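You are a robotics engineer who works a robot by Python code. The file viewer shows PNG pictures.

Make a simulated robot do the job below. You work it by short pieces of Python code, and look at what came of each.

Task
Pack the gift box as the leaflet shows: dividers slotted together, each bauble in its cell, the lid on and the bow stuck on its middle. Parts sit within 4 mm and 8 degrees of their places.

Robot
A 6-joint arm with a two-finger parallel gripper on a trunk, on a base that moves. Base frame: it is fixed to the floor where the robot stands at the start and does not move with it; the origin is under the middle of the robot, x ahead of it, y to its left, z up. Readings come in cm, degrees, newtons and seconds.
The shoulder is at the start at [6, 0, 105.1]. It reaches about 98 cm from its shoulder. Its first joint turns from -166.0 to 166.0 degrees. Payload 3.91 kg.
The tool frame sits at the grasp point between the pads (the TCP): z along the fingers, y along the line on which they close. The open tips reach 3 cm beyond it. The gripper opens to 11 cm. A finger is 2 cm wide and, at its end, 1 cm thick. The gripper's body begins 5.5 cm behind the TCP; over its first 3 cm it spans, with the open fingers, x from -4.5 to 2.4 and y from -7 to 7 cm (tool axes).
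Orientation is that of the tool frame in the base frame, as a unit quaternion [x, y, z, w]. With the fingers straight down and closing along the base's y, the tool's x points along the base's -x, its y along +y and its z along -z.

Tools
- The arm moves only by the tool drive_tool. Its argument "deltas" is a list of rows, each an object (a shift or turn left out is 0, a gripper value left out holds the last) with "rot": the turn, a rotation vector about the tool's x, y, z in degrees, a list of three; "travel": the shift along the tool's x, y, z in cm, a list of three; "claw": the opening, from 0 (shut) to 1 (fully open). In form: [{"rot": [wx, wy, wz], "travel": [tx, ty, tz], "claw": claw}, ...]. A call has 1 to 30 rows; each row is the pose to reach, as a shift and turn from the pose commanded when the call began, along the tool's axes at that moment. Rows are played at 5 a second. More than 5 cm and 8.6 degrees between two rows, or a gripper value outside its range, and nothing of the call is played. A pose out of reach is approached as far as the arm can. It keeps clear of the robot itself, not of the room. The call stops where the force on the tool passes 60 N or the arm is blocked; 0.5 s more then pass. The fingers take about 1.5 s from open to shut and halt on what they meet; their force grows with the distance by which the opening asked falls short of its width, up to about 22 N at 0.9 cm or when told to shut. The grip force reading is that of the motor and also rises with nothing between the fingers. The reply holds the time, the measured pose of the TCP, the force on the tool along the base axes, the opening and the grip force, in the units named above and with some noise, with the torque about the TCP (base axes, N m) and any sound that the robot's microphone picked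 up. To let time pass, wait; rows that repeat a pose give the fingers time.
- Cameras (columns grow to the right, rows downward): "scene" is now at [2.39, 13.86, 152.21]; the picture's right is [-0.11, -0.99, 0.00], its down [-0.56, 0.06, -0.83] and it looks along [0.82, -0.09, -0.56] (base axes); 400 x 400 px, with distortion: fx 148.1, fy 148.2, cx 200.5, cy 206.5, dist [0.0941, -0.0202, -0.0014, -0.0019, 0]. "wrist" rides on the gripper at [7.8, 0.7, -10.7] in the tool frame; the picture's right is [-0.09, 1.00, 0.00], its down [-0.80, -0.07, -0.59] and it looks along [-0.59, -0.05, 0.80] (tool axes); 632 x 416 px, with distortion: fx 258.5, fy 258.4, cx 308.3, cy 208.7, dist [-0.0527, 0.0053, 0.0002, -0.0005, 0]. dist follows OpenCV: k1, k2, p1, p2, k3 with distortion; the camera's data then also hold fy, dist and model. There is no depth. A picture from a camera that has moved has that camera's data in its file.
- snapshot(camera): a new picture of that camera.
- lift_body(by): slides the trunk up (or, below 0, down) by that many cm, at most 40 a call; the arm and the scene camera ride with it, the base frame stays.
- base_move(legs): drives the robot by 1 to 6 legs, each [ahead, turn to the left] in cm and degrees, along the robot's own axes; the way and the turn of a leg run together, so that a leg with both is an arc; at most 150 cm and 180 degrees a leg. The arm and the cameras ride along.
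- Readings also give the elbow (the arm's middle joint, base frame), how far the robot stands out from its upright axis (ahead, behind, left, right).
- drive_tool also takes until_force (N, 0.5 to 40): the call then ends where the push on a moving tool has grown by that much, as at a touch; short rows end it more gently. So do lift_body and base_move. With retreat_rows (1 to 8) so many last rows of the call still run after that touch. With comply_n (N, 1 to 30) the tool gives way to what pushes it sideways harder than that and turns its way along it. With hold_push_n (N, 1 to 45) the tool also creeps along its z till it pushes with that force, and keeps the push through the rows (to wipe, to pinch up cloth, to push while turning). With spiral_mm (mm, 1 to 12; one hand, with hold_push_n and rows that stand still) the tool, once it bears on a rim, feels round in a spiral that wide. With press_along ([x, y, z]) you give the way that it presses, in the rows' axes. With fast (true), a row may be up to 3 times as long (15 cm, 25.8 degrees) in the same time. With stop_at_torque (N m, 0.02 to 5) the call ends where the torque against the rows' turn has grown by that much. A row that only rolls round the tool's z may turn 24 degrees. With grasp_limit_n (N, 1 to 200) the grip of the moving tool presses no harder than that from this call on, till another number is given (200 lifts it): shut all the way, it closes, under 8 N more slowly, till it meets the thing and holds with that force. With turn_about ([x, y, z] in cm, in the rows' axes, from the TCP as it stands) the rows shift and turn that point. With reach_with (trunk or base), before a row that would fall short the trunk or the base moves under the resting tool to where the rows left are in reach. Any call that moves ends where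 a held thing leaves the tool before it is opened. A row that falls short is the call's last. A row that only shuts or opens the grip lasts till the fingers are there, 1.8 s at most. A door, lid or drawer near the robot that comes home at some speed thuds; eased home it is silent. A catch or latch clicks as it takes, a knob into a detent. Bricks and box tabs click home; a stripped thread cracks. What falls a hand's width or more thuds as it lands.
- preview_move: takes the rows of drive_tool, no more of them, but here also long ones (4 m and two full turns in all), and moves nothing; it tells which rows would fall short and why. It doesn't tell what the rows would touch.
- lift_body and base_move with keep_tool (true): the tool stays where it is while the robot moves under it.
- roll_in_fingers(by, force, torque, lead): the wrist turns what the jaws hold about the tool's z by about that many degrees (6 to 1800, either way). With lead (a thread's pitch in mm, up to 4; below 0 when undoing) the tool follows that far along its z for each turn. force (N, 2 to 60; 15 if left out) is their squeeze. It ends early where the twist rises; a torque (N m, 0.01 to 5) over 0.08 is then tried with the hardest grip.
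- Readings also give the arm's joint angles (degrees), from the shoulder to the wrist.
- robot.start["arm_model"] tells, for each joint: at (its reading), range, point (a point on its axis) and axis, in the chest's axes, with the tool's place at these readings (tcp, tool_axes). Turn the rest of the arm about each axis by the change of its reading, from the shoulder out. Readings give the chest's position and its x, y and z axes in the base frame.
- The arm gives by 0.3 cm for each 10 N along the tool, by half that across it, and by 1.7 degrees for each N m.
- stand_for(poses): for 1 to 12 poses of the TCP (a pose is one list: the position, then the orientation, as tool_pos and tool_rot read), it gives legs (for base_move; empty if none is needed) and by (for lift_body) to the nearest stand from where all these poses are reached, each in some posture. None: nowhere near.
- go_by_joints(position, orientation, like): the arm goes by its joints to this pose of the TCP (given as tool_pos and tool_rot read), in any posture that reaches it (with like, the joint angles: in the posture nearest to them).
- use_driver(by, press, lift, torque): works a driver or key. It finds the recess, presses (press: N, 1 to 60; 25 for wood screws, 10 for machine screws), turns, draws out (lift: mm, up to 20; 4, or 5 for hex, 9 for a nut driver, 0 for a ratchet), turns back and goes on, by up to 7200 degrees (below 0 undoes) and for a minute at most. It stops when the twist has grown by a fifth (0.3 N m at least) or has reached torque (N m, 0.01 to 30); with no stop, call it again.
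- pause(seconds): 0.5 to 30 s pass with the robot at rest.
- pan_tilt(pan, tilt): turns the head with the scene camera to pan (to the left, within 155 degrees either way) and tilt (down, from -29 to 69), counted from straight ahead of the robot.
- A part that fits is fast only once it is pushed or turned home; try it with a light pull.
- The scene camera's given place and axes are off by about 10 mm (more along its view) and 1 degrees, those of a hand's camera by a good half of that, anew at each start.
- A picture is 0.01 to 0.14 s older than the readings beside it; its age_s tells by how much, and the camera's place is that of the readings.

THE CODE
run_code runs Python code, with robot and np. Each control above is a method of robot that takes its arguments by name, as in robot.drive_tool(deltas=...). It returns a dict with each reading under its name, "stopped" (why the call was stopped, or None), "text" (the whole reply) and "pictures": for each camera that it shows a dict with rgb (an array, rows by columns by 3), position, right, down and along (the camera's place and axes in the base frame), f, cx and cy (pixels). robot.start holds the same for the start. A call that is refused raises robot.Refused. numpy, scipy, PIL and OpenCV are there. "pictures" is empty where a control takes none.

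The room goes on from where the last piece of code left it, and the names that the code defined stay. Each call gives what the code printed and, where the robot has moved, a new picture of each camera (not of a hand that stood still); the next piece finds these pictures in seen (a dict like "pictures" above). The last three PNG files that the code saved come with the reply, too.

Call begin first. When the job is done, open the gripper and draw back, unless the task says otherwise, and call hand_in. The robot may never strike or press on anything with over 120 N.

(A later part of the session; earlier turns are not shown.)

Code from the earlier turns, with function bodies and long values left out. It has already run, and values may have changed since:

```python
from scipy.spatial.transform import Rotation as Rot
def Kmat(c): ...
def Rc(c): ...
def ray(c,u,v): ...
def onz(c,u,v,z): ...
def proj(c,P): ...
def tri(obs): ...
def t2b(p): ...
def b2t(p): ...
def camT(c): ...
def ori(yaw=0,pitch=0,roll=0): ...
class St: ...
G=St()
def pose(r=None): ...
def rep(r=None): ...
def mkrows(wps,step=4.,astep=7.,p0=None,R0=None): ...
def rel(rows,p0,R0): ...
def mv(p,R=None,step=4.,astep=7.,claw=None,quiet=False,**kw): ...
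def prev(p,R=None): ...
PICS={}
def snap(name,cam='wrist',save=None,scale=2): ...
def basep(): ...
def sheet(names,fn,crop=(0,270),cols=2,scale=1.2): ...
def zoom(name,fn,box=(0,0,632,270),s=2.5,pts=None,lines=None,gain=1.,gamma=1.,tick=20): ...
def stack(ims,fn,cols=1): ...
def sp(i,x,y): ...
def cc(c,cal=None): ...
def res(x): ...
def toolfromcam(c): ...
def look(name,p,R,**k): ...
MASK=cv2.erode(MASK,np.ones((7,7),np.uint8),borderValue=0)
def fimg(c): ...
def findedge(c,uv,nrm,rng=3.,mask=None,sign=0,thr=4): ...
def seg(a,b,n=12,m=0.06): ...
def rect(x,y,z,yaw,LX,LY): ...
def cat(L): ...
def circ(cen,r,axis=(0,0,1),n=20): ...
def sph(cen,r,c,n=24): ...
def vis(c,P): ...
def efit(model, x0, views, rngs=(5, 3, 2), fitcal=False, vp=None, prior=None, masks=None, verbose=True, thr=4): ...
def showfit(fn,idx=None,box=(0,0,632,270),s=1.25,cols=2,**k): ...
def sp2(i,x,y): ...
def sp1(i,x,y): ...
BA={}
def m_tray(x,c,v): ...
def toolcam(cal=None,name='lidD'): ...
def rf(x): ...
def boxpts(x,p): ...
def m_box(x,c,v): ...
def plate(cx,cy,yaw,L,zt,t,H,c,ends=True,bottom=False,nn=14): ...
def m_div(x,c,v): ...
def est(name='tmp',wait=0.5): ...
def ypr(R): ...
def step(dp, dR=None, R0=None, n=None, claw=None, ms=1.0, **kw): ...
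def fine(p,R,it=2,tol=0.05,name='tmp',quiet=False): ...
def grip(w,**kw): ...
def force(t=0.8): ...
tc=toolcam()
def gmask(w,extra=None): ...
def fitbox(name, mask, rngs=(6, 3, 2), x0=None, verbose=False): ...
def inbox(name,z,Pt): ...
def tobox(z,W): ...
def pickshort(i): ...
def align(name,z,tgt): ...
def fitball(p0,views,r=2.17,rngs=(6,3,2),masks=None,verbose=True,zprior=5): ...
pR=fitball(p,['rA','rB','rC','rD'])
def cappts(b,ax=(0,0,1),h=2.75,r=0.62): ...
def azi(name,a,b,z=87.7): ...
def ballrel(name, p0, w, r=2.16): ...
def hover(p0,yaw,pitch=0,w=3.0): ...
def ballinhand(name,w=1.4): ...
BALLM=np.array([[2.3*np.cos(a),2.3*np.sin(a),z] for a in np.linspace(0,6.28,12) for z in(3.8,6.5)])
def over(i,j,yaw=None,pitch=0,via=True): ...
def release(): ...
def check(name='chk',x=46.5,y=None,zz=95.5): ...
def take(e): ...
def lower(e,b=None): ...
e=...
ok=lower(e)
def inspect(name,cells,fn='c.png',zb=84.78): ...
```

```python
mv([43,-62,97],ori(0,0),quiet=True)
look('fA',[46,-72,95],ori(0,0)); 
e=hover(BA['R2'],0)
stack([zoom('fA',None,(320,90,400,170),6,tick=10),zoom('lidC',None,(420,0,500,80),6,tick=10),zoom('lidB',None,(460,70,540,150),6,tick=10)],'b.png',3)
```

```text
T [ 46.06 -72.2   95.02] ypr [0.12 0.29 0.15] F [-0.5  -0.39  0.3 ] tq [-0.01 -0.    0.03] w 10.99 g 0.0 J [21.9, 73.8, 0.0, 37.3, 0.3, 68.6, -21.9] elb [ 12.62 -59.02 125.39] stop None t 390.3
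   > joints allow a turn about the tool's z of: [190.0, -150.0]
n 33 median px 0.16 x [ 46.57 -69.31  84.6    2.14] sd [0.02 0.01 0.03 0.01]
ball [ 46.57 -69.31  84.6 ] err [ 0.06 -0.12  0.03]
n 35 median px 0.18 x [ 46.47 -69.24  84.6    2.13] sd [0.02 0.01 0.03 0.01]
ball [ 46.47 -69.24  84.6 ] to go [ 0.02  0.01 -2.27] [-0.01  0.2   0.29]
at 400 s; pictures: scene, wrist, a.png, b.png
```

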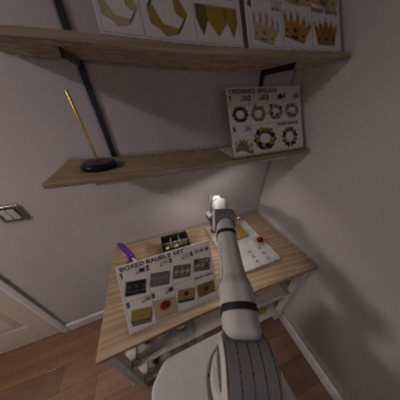

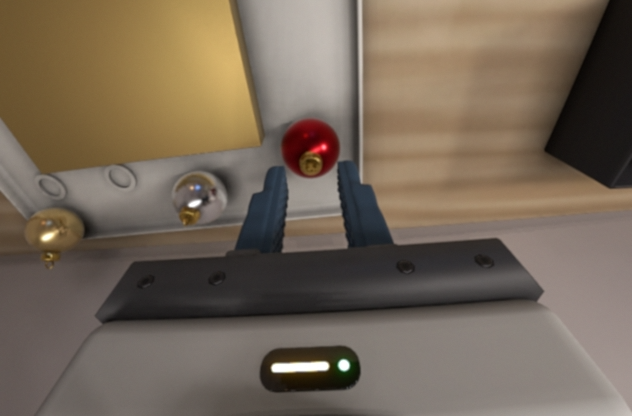

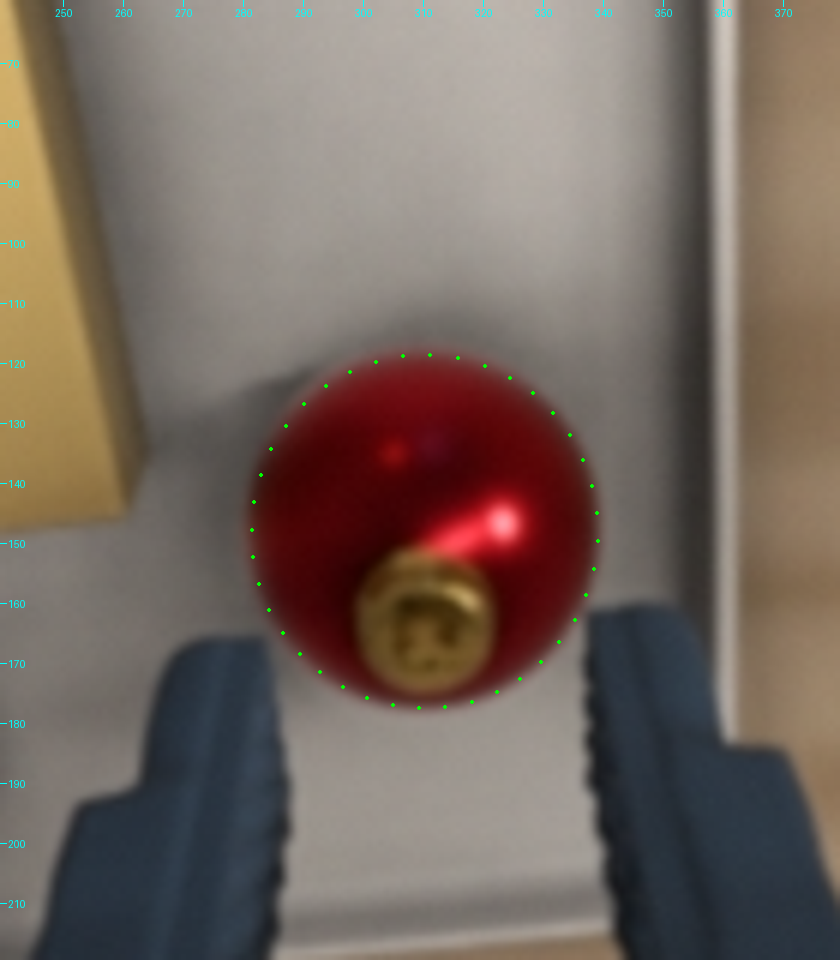

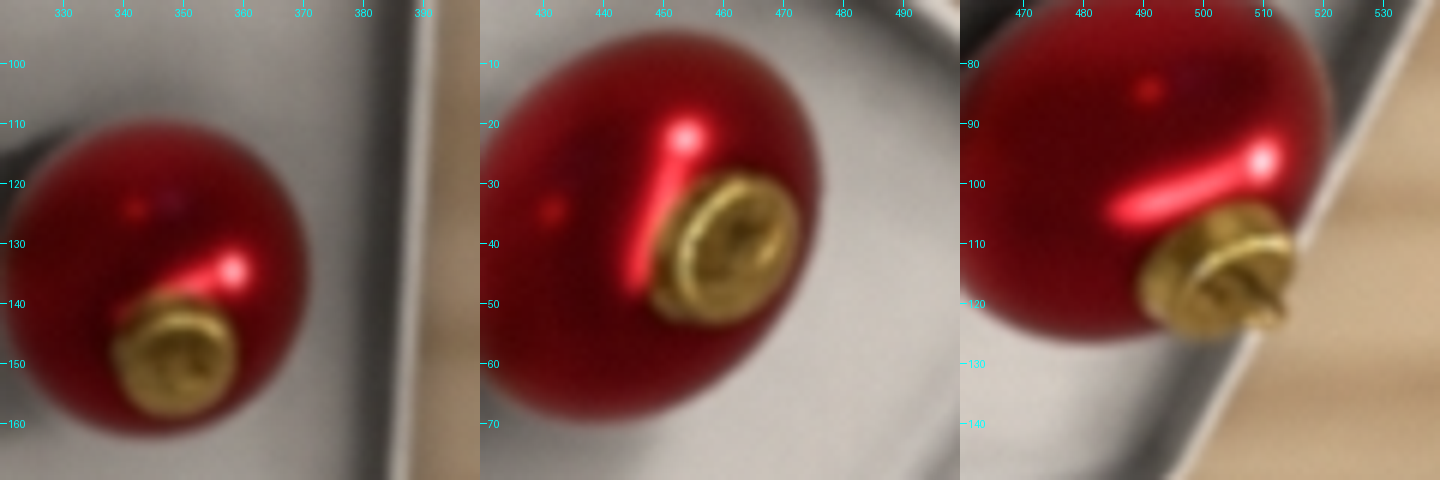

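```python
def lower(e,b=None):
    b=np.array([G.b[0],G.b[1]*0.4,5.15]) if b is None else b
    e=inbox('p0',G.z,b)
    d=Rot.from_euler('z',G.z[2],degrees=True).apply(np.r_[G.cell-e[:2],0]); S=toolfromcam(PICS['p0'])[1]
    if np.abs(d).max()>1: return False
    step(d,np.degrees((G.R*S.inv()).as_rotvec())); step([0,0,85.5-e[2]],ms=0.4,until_force=2.5);rep()
    if G.last['stopped']: return False
    st=None
    for k in range(3):
        est('p1'); z=fitbox('p1',gmask(1.4,BALLM),rngs=(3,2,2),verbose=True); e=inbox('p1',z,b); f=force(); print('in box',e,f)
        if k and np.abs(G.cell-e[:2]).max()<0.11 and e[2]<85.06 and (st or f[2]>0.5) and e[2]<85.06: return True
        d=Rot.from_euler('z',z[2],degrees=True).apply(np.r_[G.cell-e[:2],0.03])
        if np.abs(d).max()>0.4 or k==2: return False
        step(d); step([0,0,84.5-e[2]],ms=0.06,until_force=1.8); st=G.last['stopped']; print(st)
if take(e):
    e=over(1,1,via=False); ok=lower(e); print(ok)
```

```text
T [ 46.46 -69.31  89.8 ] ypr [0.12 0.1  0.33] F [0.03 0.22 0.1 ] tq [-0.01 -0.01 -0.02] w 2.97 g 0.0 J [19.7, 77.1, 0.0, 38.9, 0.4, 64.0, -19.7] elb [ 13.49 -57.63 123.12] stop None t 402.0
   > joints allow a turn about the tool's z of: [190.0, -150.0]
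w 1.37 g 4.1 in hand [ 0.04 -0.04  5.15]
n 144 median px 0.12 x [ 43.66 -39.25  -1.21  -0.01] sd [0.01 0.01 0.07 0.02]
in hand [0.04 0.05 5.15] in box [ 3.09  5.87 91.22] cell [2.9  5.81] w 1.37
T [ 46.84 -33.53  90.68] ypr [-0.47  0.07  0.22] F [-0.19  0.25 -0.1 ] tq [-0.   -0.02 -0.04] w 1.37 g 4.2 J [-8.6, 69.1, 0.0, 54.8, 0.1, 56.1, 9.2] elb [ 14.   -38.45 128.63] stop None t 417.2
   > joints allow a turn about the tool's z of: [160.0, -180.0]
n 113 median px 0.22 x [ 43.8  -39.31  -1.21   0.09] sd [0.01 0.01 0.08 0.01]
in box [ 2.83  5.85 85.49] [ 0.04 -0.05  0.02]
stopped in row 13: the force on the tool changed by as much as was asked; the commanded pose now lies on the row's line, as far along as the tool got
n 108 median px 0.25 x [ 43.68 -39.32  -1.31  -0.1 ] sd [0.01 0.01 0.08 0.01]
in box [ 2.92  5.81 84.89] [-0.07 -0.    0.33]
True
at 423 s; pictures: scene, wrist, b.png, a.png
```

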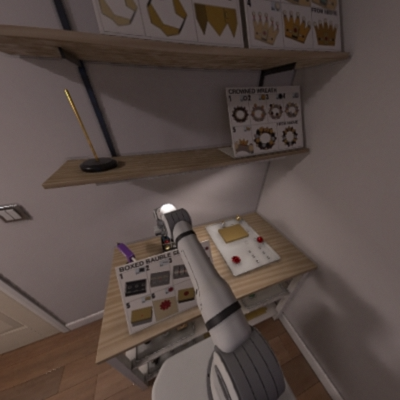

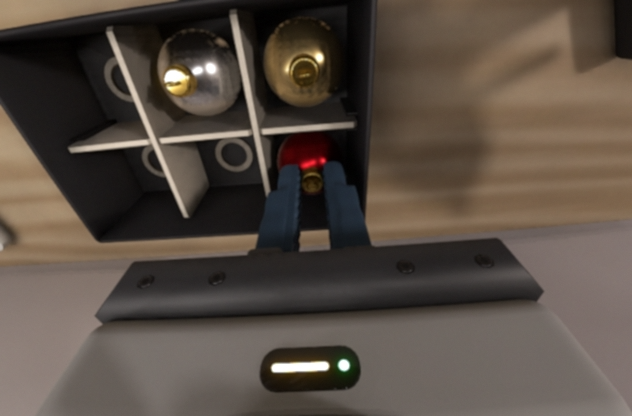

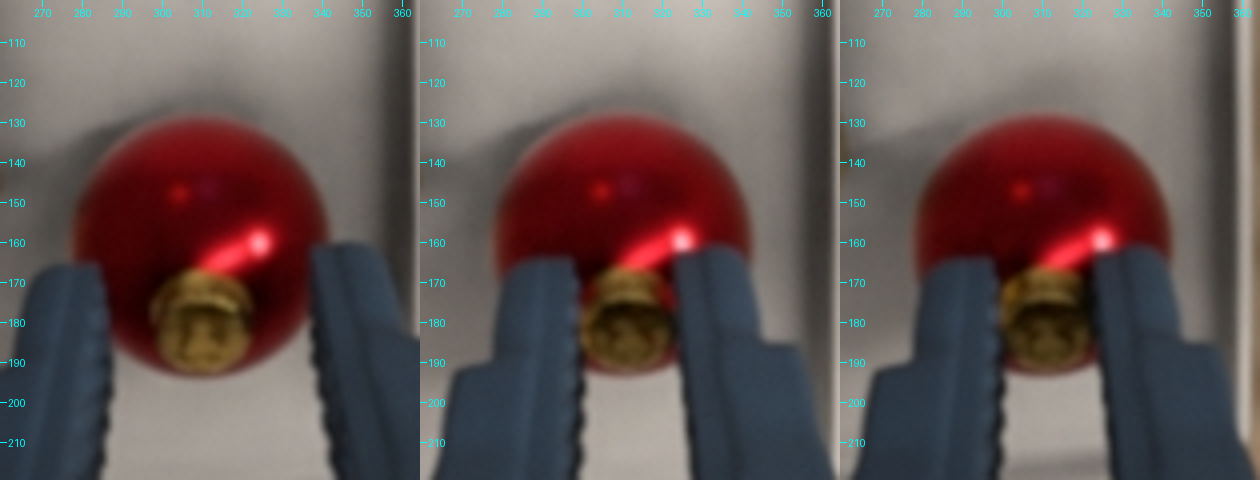

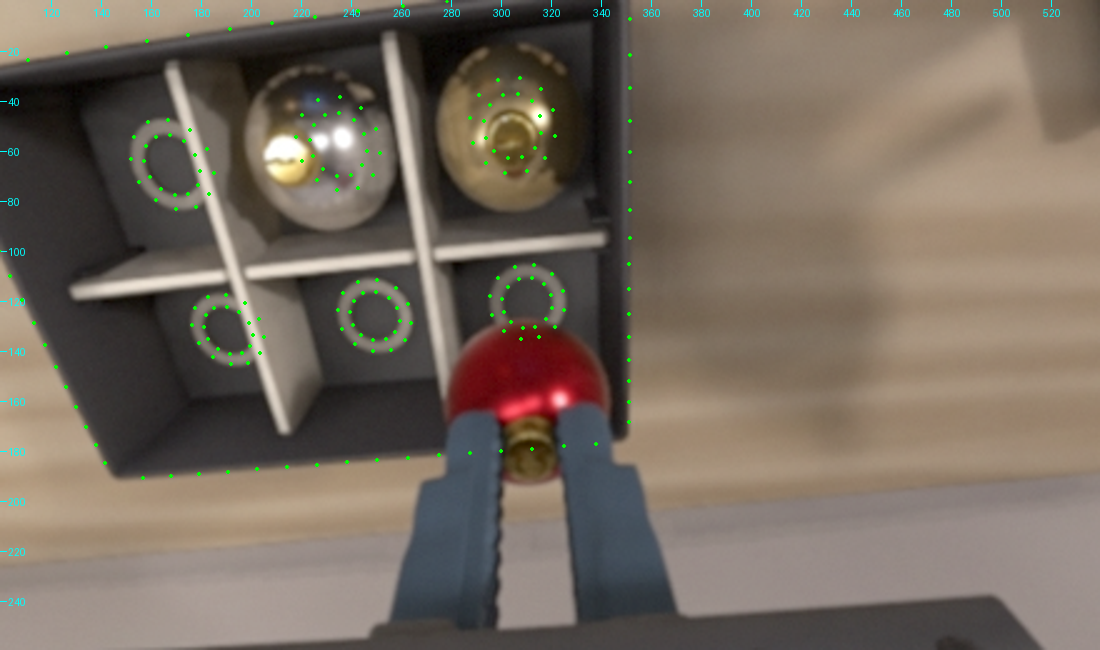

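```python
release(); check(y=-38); inspect('chk',[(-1,1),(-1,0),(1,1)])
mv([39,-66,99],ori(0,0),quiet=True); mv([22,-72,104],ori(0,0),quiet=True); mv([3,-60,114],ori(0,0))
G.last=robot.base_move(legs=[[-16,0],[0,-90],[23,0],[0,90]]);basep()
```

```text
n 138 median px 0.13 x [ 43.75 -39.43  -1.18  -0.05] sd [0.01 0.01 0.08 0.02]
T [  3.07 -59.99 114.3 ] ypr [ 0.12 -0.18 -0.19] F [ 1.14 -0.64 -0.5 ] tq [0.   0.   0.02] w 10.99 g 0.0 J [29.9, -2.3, 0.0, 136.7, -0.3, 45.6, -29.7] elb [-22.14 -45.55 157.87] stop None t 435.9
   > joints allow a turn about the tool's z of: [200.0, -140.0]
chest [-45.62 -67.78 117.86] 1.1690732421895278 odo [-45.72 -67.89   0.  ] 1.1999999999999957 [39.0, 26.0, 26.3, 26.3] [-60.4, 0.6]
at 447 s; pictures: scene, wrist, c.png
```

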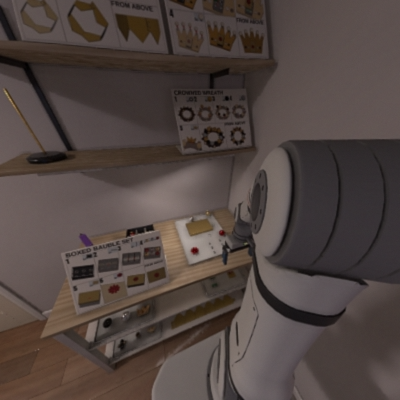

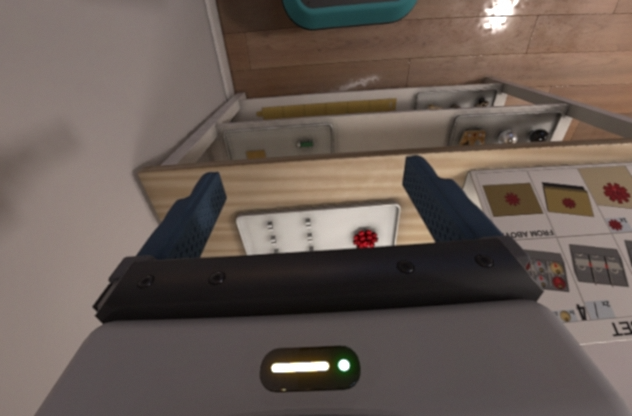

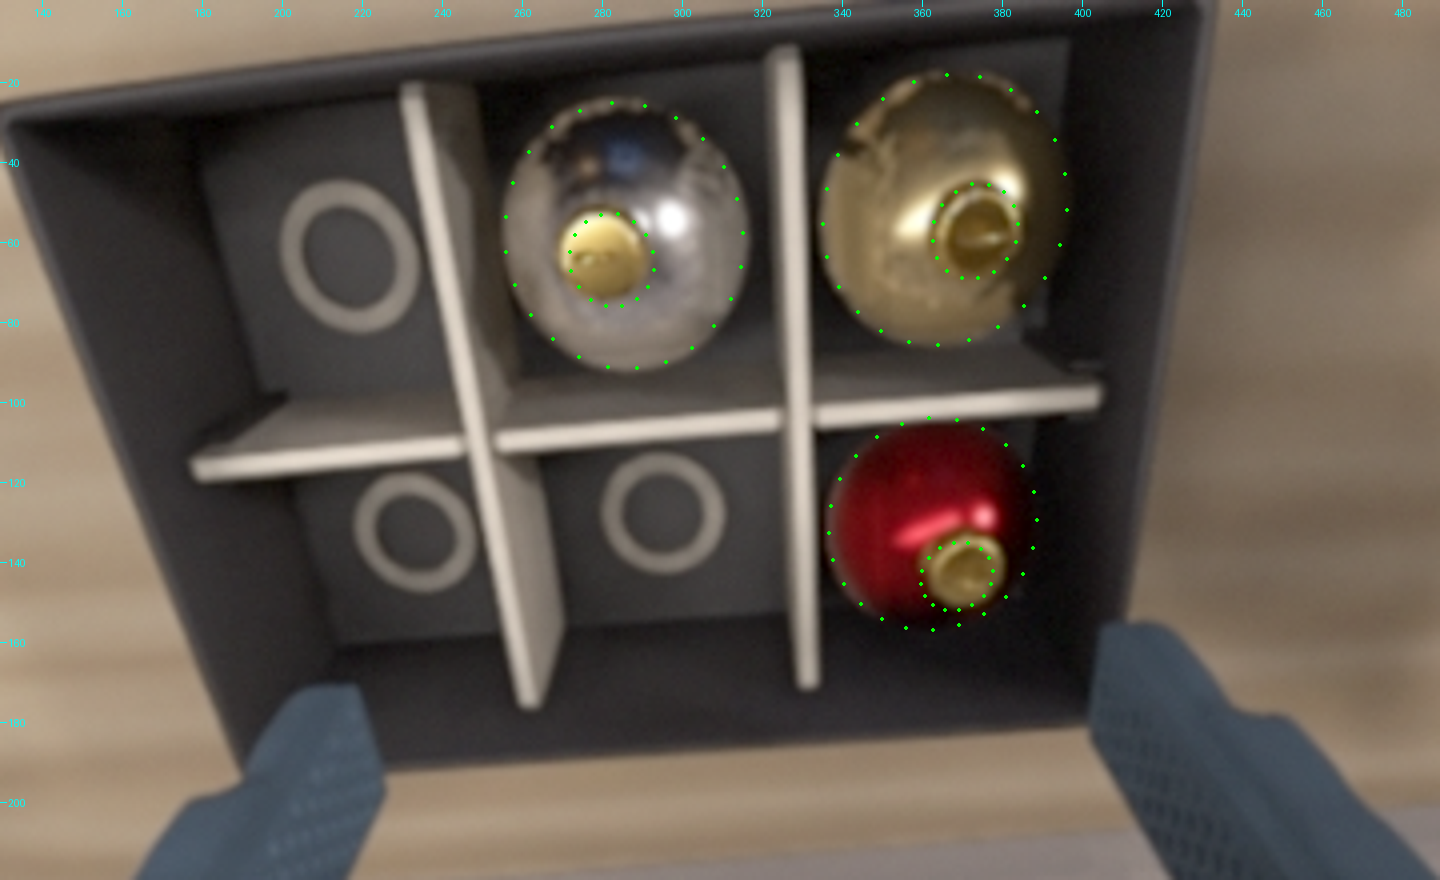

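```python
G.last=robot.base_move(legs=[[0,-1.2],[16.3,0]]);basep()
mv([22,-86,104],ori(0,0),quiet=True)
look('fB',[46,-86,96],ori(0,0))
look('fC',[50,-88,94.5],ori(0,15))
mv([34,-90,96],ori(0,0),quiet=True)
look('rA',[30,-95,95],ori(0,0),quiet=True)
look('rB',[27,-93,95],ori(90,0))
stack([zoom(n,None,(60,0,580,260),1.6) for n in['fB','fC','rA','rB']],'a.png',2)
BA['S2']=fitball([49.95,-79.1,84.6],['fB','fC','fA'],zprior=0.05,rngs=(3,2,2));BA['G2']=fitball(BA['G2'],['fB','fC'],zprior=0.05,rngs=(3,2,2)); pR=fitball(pR,['rA','rB'],zprior=0.05)
```

```text
chest [-29.17 -67.68 117.85] 0.2283208373979147 odo [-29.32 -68.15   0.  ] 0.3999999999999986 [39.0, 26.0, 26.3, 26.3] [-60.4, 0.6]
T [ 45.97 -86.07  95.96] ypr [ 0.12 -0.03 -0.11] F [-0.22  0.75 -0.9 ] tq [-0.02 -0.01 -0.01] w 10.99 g 0.1 J [15.0, 64.4, 0.0, 55.7, -0.1, 59.9, -14.9] elb [ 13.28 -77.28 131.8 ] stop None t 453.3
   > joints allow a turn about the tool's z of: [180.0, -150.0]
T [ 49.85 -87.98  94.44] ypr [-0.04 15.09 -0.11] F [-0.17  0.47  0.3 ] tq [-0.01  0.01 -0.02] w 10.99 g 0.0 J [16.8, 64.8, 0.0, 58.6, 6.2, 42.2, -20.6] elb [ 12.83 -78.54 131.42] stop None t 455.1
   > joints allow a turn about the tool's z of: [190.0, -150.0]
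T [ 27.34 -92.9   95.13] ypr [89.78 -0.57  0.09] F [-0.47 -0.17  0.5 ] tq [ 0.03 -0.01 -0.03] w 10.99 g 0.1 J [26.6, 45.7, 0.0, 97.5, -0.8, 36.7, -115.6] elb [  4.82 -81.77 142.95] stop None t 462.1
   > joints allow a turn about the tool's z of: [280.0, -50.0]
n 56 median px 0.24 x [ 50.05 -79.11  84.57   2.22] sd [0.05 0.05 0.05 0.01]
n 41 median px 0.24 x [ 52.39 -94.79  84.61   2.2 ] sd [0.07 0.06 0.05 0.01]
n 58 median px 0.16 x [ 26.85 -96.22  84.62   2.13] sd [0.05 0.05 0.05 0.01]
at 463 s; pictures: scene, wrist, a.png
```

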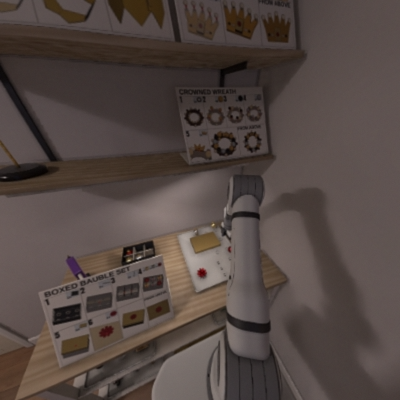

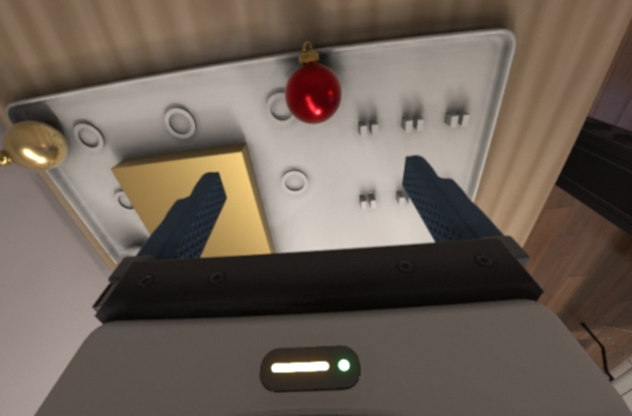

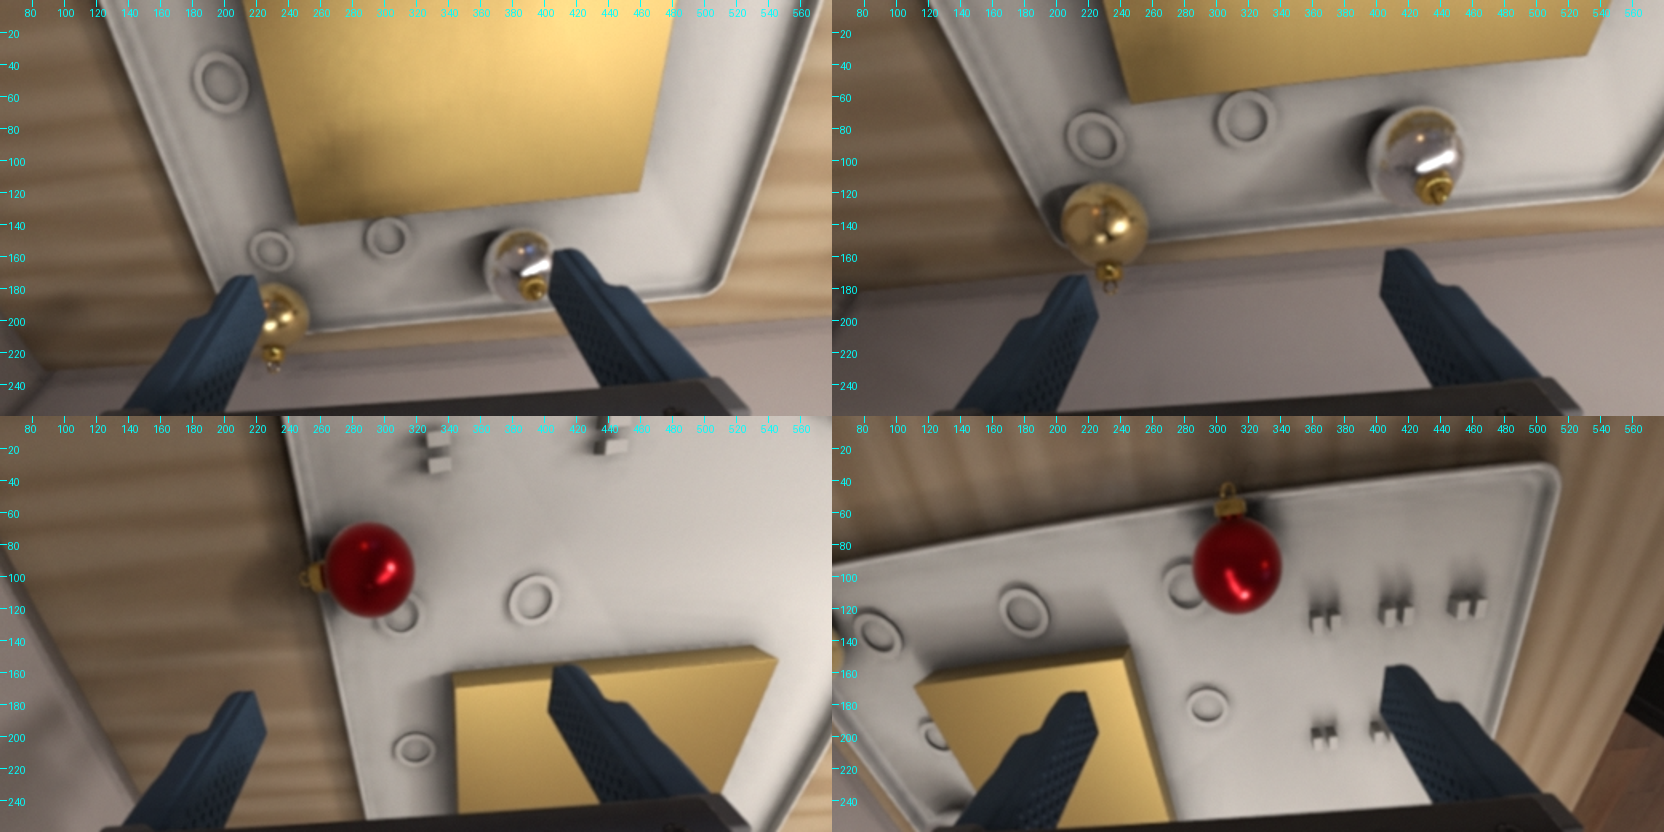

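```python
RA=(onz(cc('rB'),294,181,82.65)+onz(cc('rA'),391,114,82.65))/2;print(RA,onz(cc('rB'),294,181,82.65))
grip(6.0)
R=ori(90,25); tg=pR-R.apply([0,0,2.0])
mv(tg-R.apply([0,0,7]),R); mv(tg-R.apply([0,0,4]),R,quiet=True); est('h0')
b=ballrel('h0',pR,6.0); p,S=toolfromcam(PICS['h0']); e=b-R.apply([0,0,2.0])-p; print(b,e)
step(e,np.degrees((R*S.inv()).as_rotvec()),ms=0.6,until_force=2.5);rep(); est('h1')
b=ballrel('h1',pR,6.0); p,S=toolfromcam(PICS['h1']); print(S.inv().apply(b-p))
zoom('h1','a.png',(200,80,420,250),5)
```

```text
[ 29.41 -87.73  82.65] [ 29.5  -87.7   82.65]
T [  26.89 -100.2    92.79] ypr [89.92 25.34 -0.3 ] F [ 0.61 -0.53 -0.4 ] tq [ 0.01 -0.01  0.  ] w 6.43 g 0.2 J [39.8, 59.3, 0.0, 76.4, 22.0, 62.6, -142.9] elb [  4.84 -90.89 135.27] stop None t 468.3
   > joints allow a turn about the tool's z of: [310.0, -30.0]
n 36 median px 0.15 x [ 26.82 -96.25  84.6    2.16] sd [0.01 0.04 0.03 0.01]
[ 26.82 -96.25  84.6 ] [-0.    1.76 -3.62]
T [ 26.87 -96.97  86.4 ] ypr [90.25 24.94  0.35] F [-0.72 -0.36 -0.1 ] tq [ 0.   -0.01  0.02] w 6.06 g 0.0 J [37.4, 63.6, 0.0, 79.2, 23.8, 55.5, -144.3] elb [  6.5  -90.35 132.38] stop None t 471.9
   > joints allow a turn about the tool's z of: [310.0, -20.0]
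n 34 median px 0.1 x [ 26.87 -96.34  84.6    2.14] sd [0.01 0.05 0.03 0.01]
[ 0.14 -0.08  1.88]
at 472 s; pictures: scene, wrist, a.png
```

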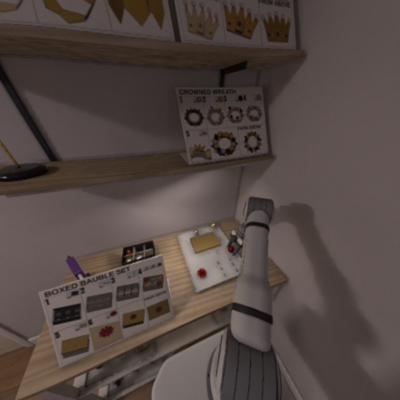

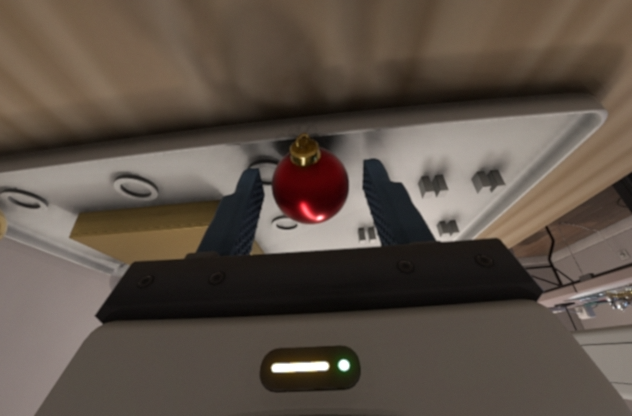

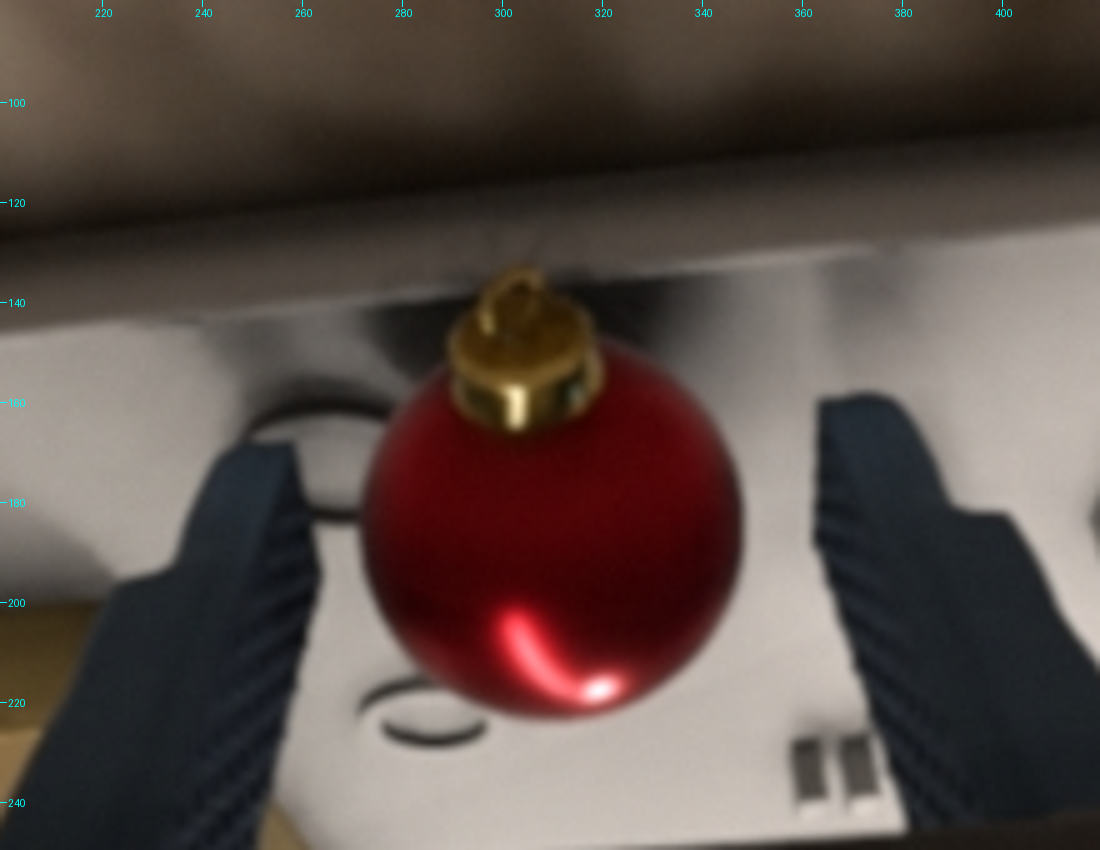

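```python
grip(0,grasp_limit_n=6); est('h3',1.0); step([0,0,6],ms=0.7); est('h4'); rep()
def m_ring(x,c,v): return cat([circ(x[:3],x[3],n=20),circ(x[:3],x[4],n=20)])
zr=efit(m_ring,np.r_[RA,1.2,0.85],['rA','rB','bC','bD'],vp=(0.06,0.1),rngs=(3,2,1.5)); RA=zr[:3]
showfit('b.png',box=(250,80,450,220),s=3)
def sphhand(name,x0,w):
    c=PICS[name];p,S=toolfromcam(c)
    def m(x,c,v): return sph(p+S.apply(x[:3]),x[3],c,48)
    return efit(m,np.r_[x0,2.16],[name],rngs=(4,2,2),prior=np.array([1,1,0.3,0.02]),masks={name:gmask(w)})[:3]
bh=sphhand('h4',[0.1,0,1.9],4.3)
zoom('h4','a.png',(250,110,370,240),8,tick=10)
```

```text
T [ 26.76 -96.99  92.34] ypr [90.25 24.94  0.35] F [0.3  0.28 1.3 ] tq [-0.01 -0.01  0.03] w 4.44 g 3.8 J [37.4, 57.2, 0.0, 81.7, 22.7, 59.2, -142.4] elb [  5.29 -89.09 136.48] stop None t 477.8
   > mean force: [0.07, -0.13, -0.49]
n 117 median px 0.36 x [ 29.5  -87.54  82.24   1.18   1.14] sd [0.05 0.04 0.1  0.01 0.01]
n 25 median px 0.07 x [0.09 0.02 1.89 2.16] sd [0.07 0.01 0.11 0.02]
at 478 s; pictures: scene, wrist, b.png, a.png
```

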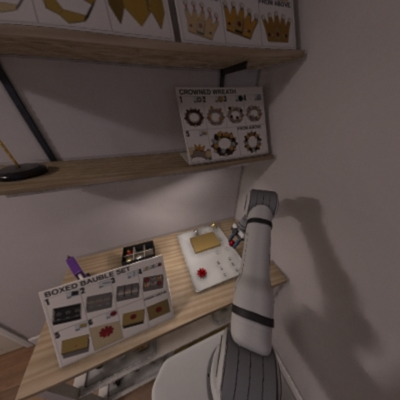

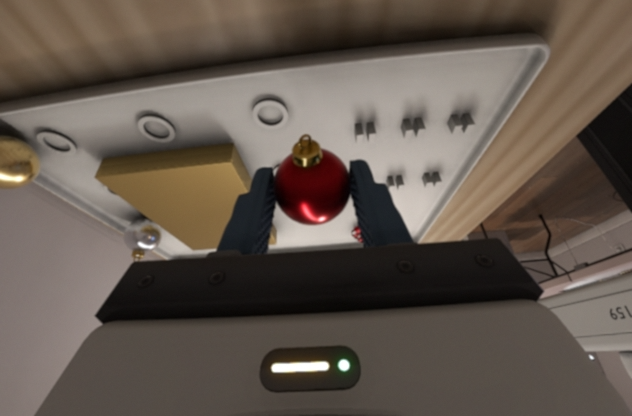

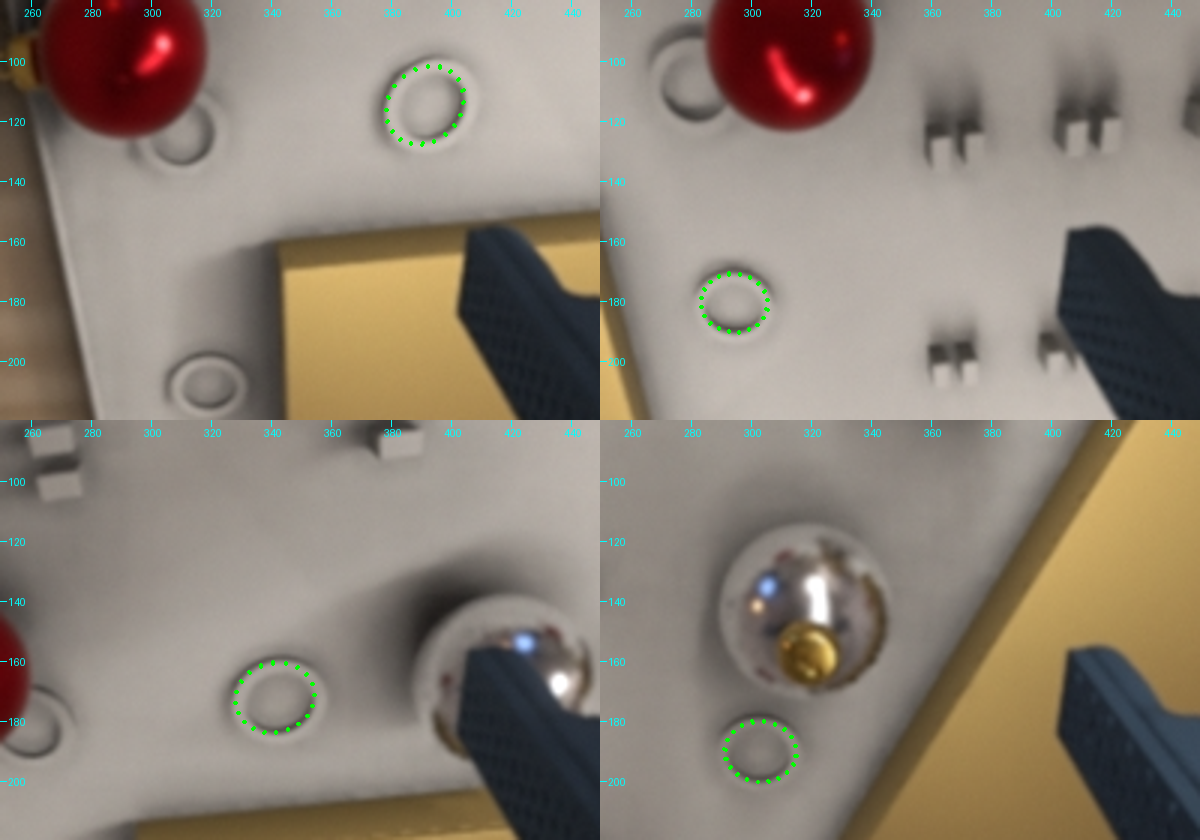

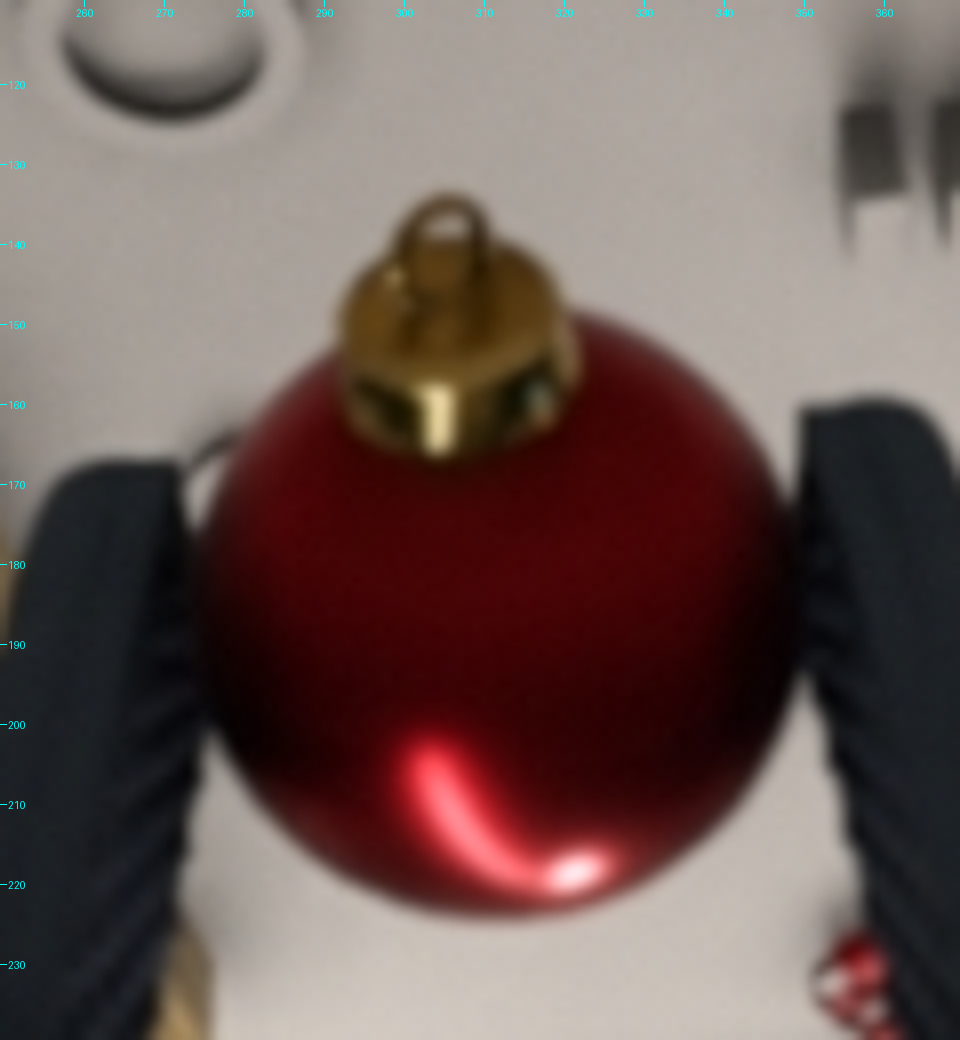

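```python
def capaxis(c,b,u,v,h=2.9):
    o,d=ray(c,u,v); w=o-b; B=w@d; t=-B-np.sqrt(B*B-(w@w-h*h)); return (o+d*t-b)/h
bh=np.array([0.05,0.0,1.95])
ax=capaxis(tc,bh,305.7,147); print('cap in tool',ax,'now',pose()[1].apply(ax))
R=ori(0,-25); print(R.apply(ax))
tg=np.array([29.47,-87.55,84.85])-R.apply(bh)
mv(tg+[0,0,6],R,astep=6); fine(tg+[0,0,1.2],R,it=2,name='h5')
step([0,0,-1.6],ms=0.08,until_force=1.8);rep(); q,S=est('h6'); print(q+S.apply(bh),force())
zoom('h6','a.png',(250,110,370,240),8,tick=10)
```

```text
cap in tool [ 0.95 -0.02 -0.32] now [ 0.03 -0.99 -0.11]
[-0.72 -0.02  0.69]
T [ 30.43 -87.36  92.71] ypr [ -0.28 -25.    -0.12] F [-0.22  0.03 -0.4 ] tq [ 0.02 -0.    0.02] w 4.44 g 3.7 J [17.8, 59.8, 0.0, 75.1, -7.9, 69.2, -13.0] elb [ 11.43 -78.59 134.88] stop None t 481.5
   > joints allow a turn about the tool's z of: [180.0, -160.0]
fine err [0.01 0.05 0.04] [0.07 0.01 0.13]
T [ 30.43 -87.59  86.57] ypr [ -0.17 -24.99  -0.09] F [-0.5  -0.03  1.  ] tq [-0.01  0.03 -0.01] w 4.44 g 4.2 J [18.0, 66.4, 0.0, 72.3, -8.1, 65.5, -12.7] elb [ 13.06 -79.35 130.48] stop stopped in row 17: the force on the tool changed by as much as was asked; the commanded pose now lies on the row's line, as far along as the tool got t 488.8
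   > joints allow a turn about the tool's z of: [180.0, -160.0]
   > stopped in row 17: the force on the tool changed by as much as was asked; the commanded pose now lies on the row's line, as far along as the tool got
[ 29.51 -87.64  84.84] [-0.39  0.15  0.72]
at 490 s; pictures: scene, wrist, a.png
```

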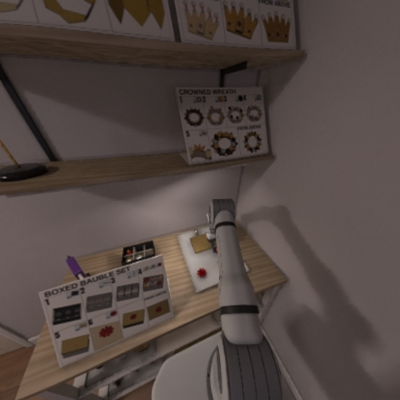

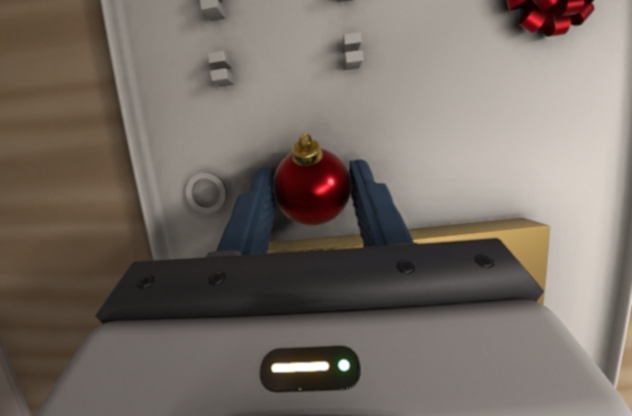

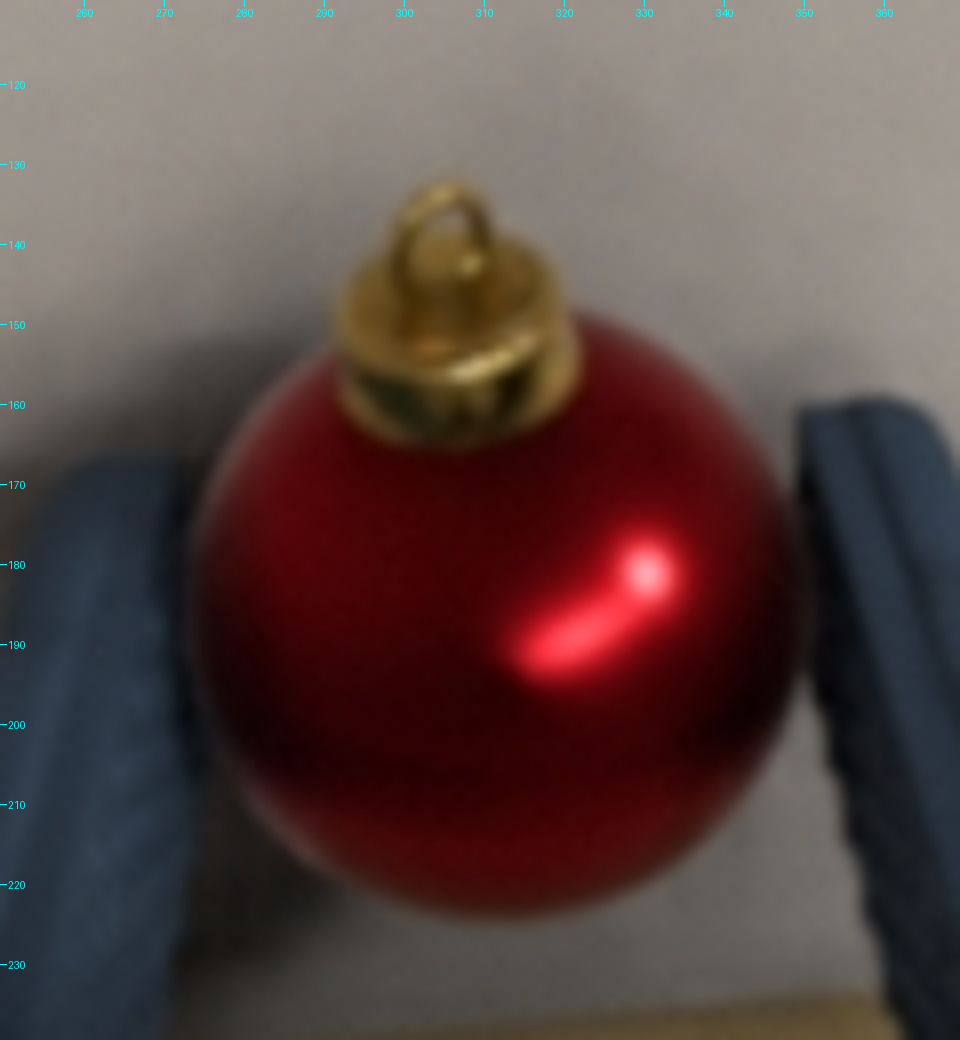

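```python
G.last=robot.drive_tool(deltas=[dict(claw=w/11) for w in(4.7,5,5.4,5.8,6.2)]); est('h7')
bw=np.array([29.49,-87.6,84.84])
def swing(p_from,p_to,bw,bh,yaw=0,n=10):
    wps=[(bw-ori(yaw,a).apply(bh),ori(yaw,a)) for a in np.linspace(p_from,p_to,n+1)[1:]]
    p0,R0=est(wait=0); G.last=robot.drive_tool(deltas=rel(wps,p0,R0)); rep()
swing(-25,23,bw,np.array([0,0,1.95]))
fine(bw-ori(0,23).apply([0,0,1.95]),ori(0,23),it=1,name='h8')
bh=sphhand('h8',[0,0,1.95],6.2)
stack([zoom(n,None,(250,110,370,240),6,tick=10) for n in('h7','h8')],'a.png',2)
```

```text
T [ 28.67 -87.8   86.59] ypr [-0.06 23.31  0.21] F [-0.42 -0.08  0.  ] tq [0.01 0.01 0.  ] w 6.22 g 0.1 J [24.8, 51.7, 0.0, 111.4, 113.5, 10.6, -136.8] elb [  7.39 -81.83 139.78] stop None t 494.6
   > joints allow a turn about the tool's z of: [310.0, -40.0]
fine err [-0.03 -0.1  -0.09] [ 0.24  0.13 -0.2 ]
n 48 median px 0.39 x [0.14 0.1  2.13 2.16] sd [0.07 0.01 0.12 0.02]
at 496 s; pictures: scene, wrist, a.png
```

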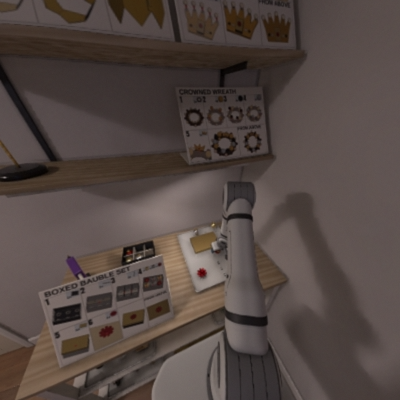

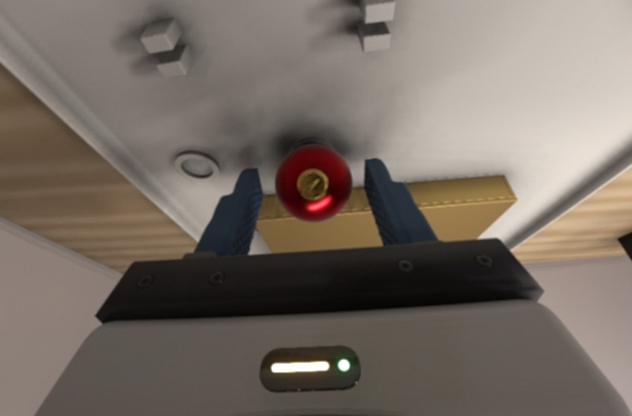

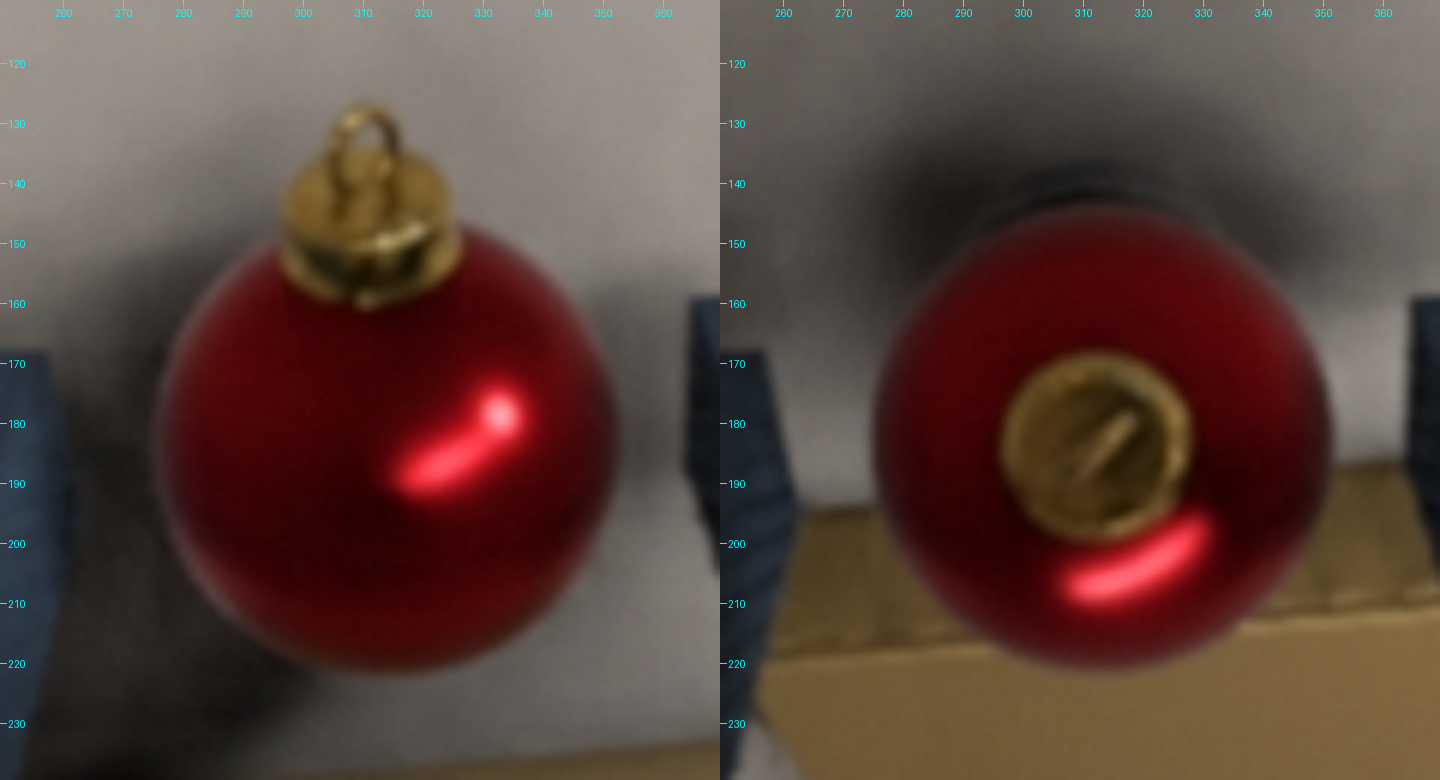

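```python
step([-0.08,0.1,-0.1]); grip(0,grasp_limit_n=6); est('h3',1.0); step([0,0,5],ms=0.5); est('h4'); rep()
bh=sphhand('h4',[0.05,0,1.95],4.3)
zoom('h4','a.png',(250,110,370,240),8,tick=10)
```

```text
T [ 28.69 -87.43  91.53] ypr [ 0.27 22.92 -0.35] F [-0.58 -0.33 -0.5 ] tq [ 0.02  0.01 -0.01] w 4.39 g 5.3 J [24.5, 45.1, 0.0, 113.3, 87.9, 9.1, -110.7] elb [  4.69 -80.44 143.55] stop None t 502.2
   > mean force: [0.06, -0.21, -0.16]
n 31 median px 0.15 x [-0.16  0.    2.22  2.15] sd [0.07 0.01 0.12 0.02]
at 502 s; pictures: scene, wrist, a.png
```

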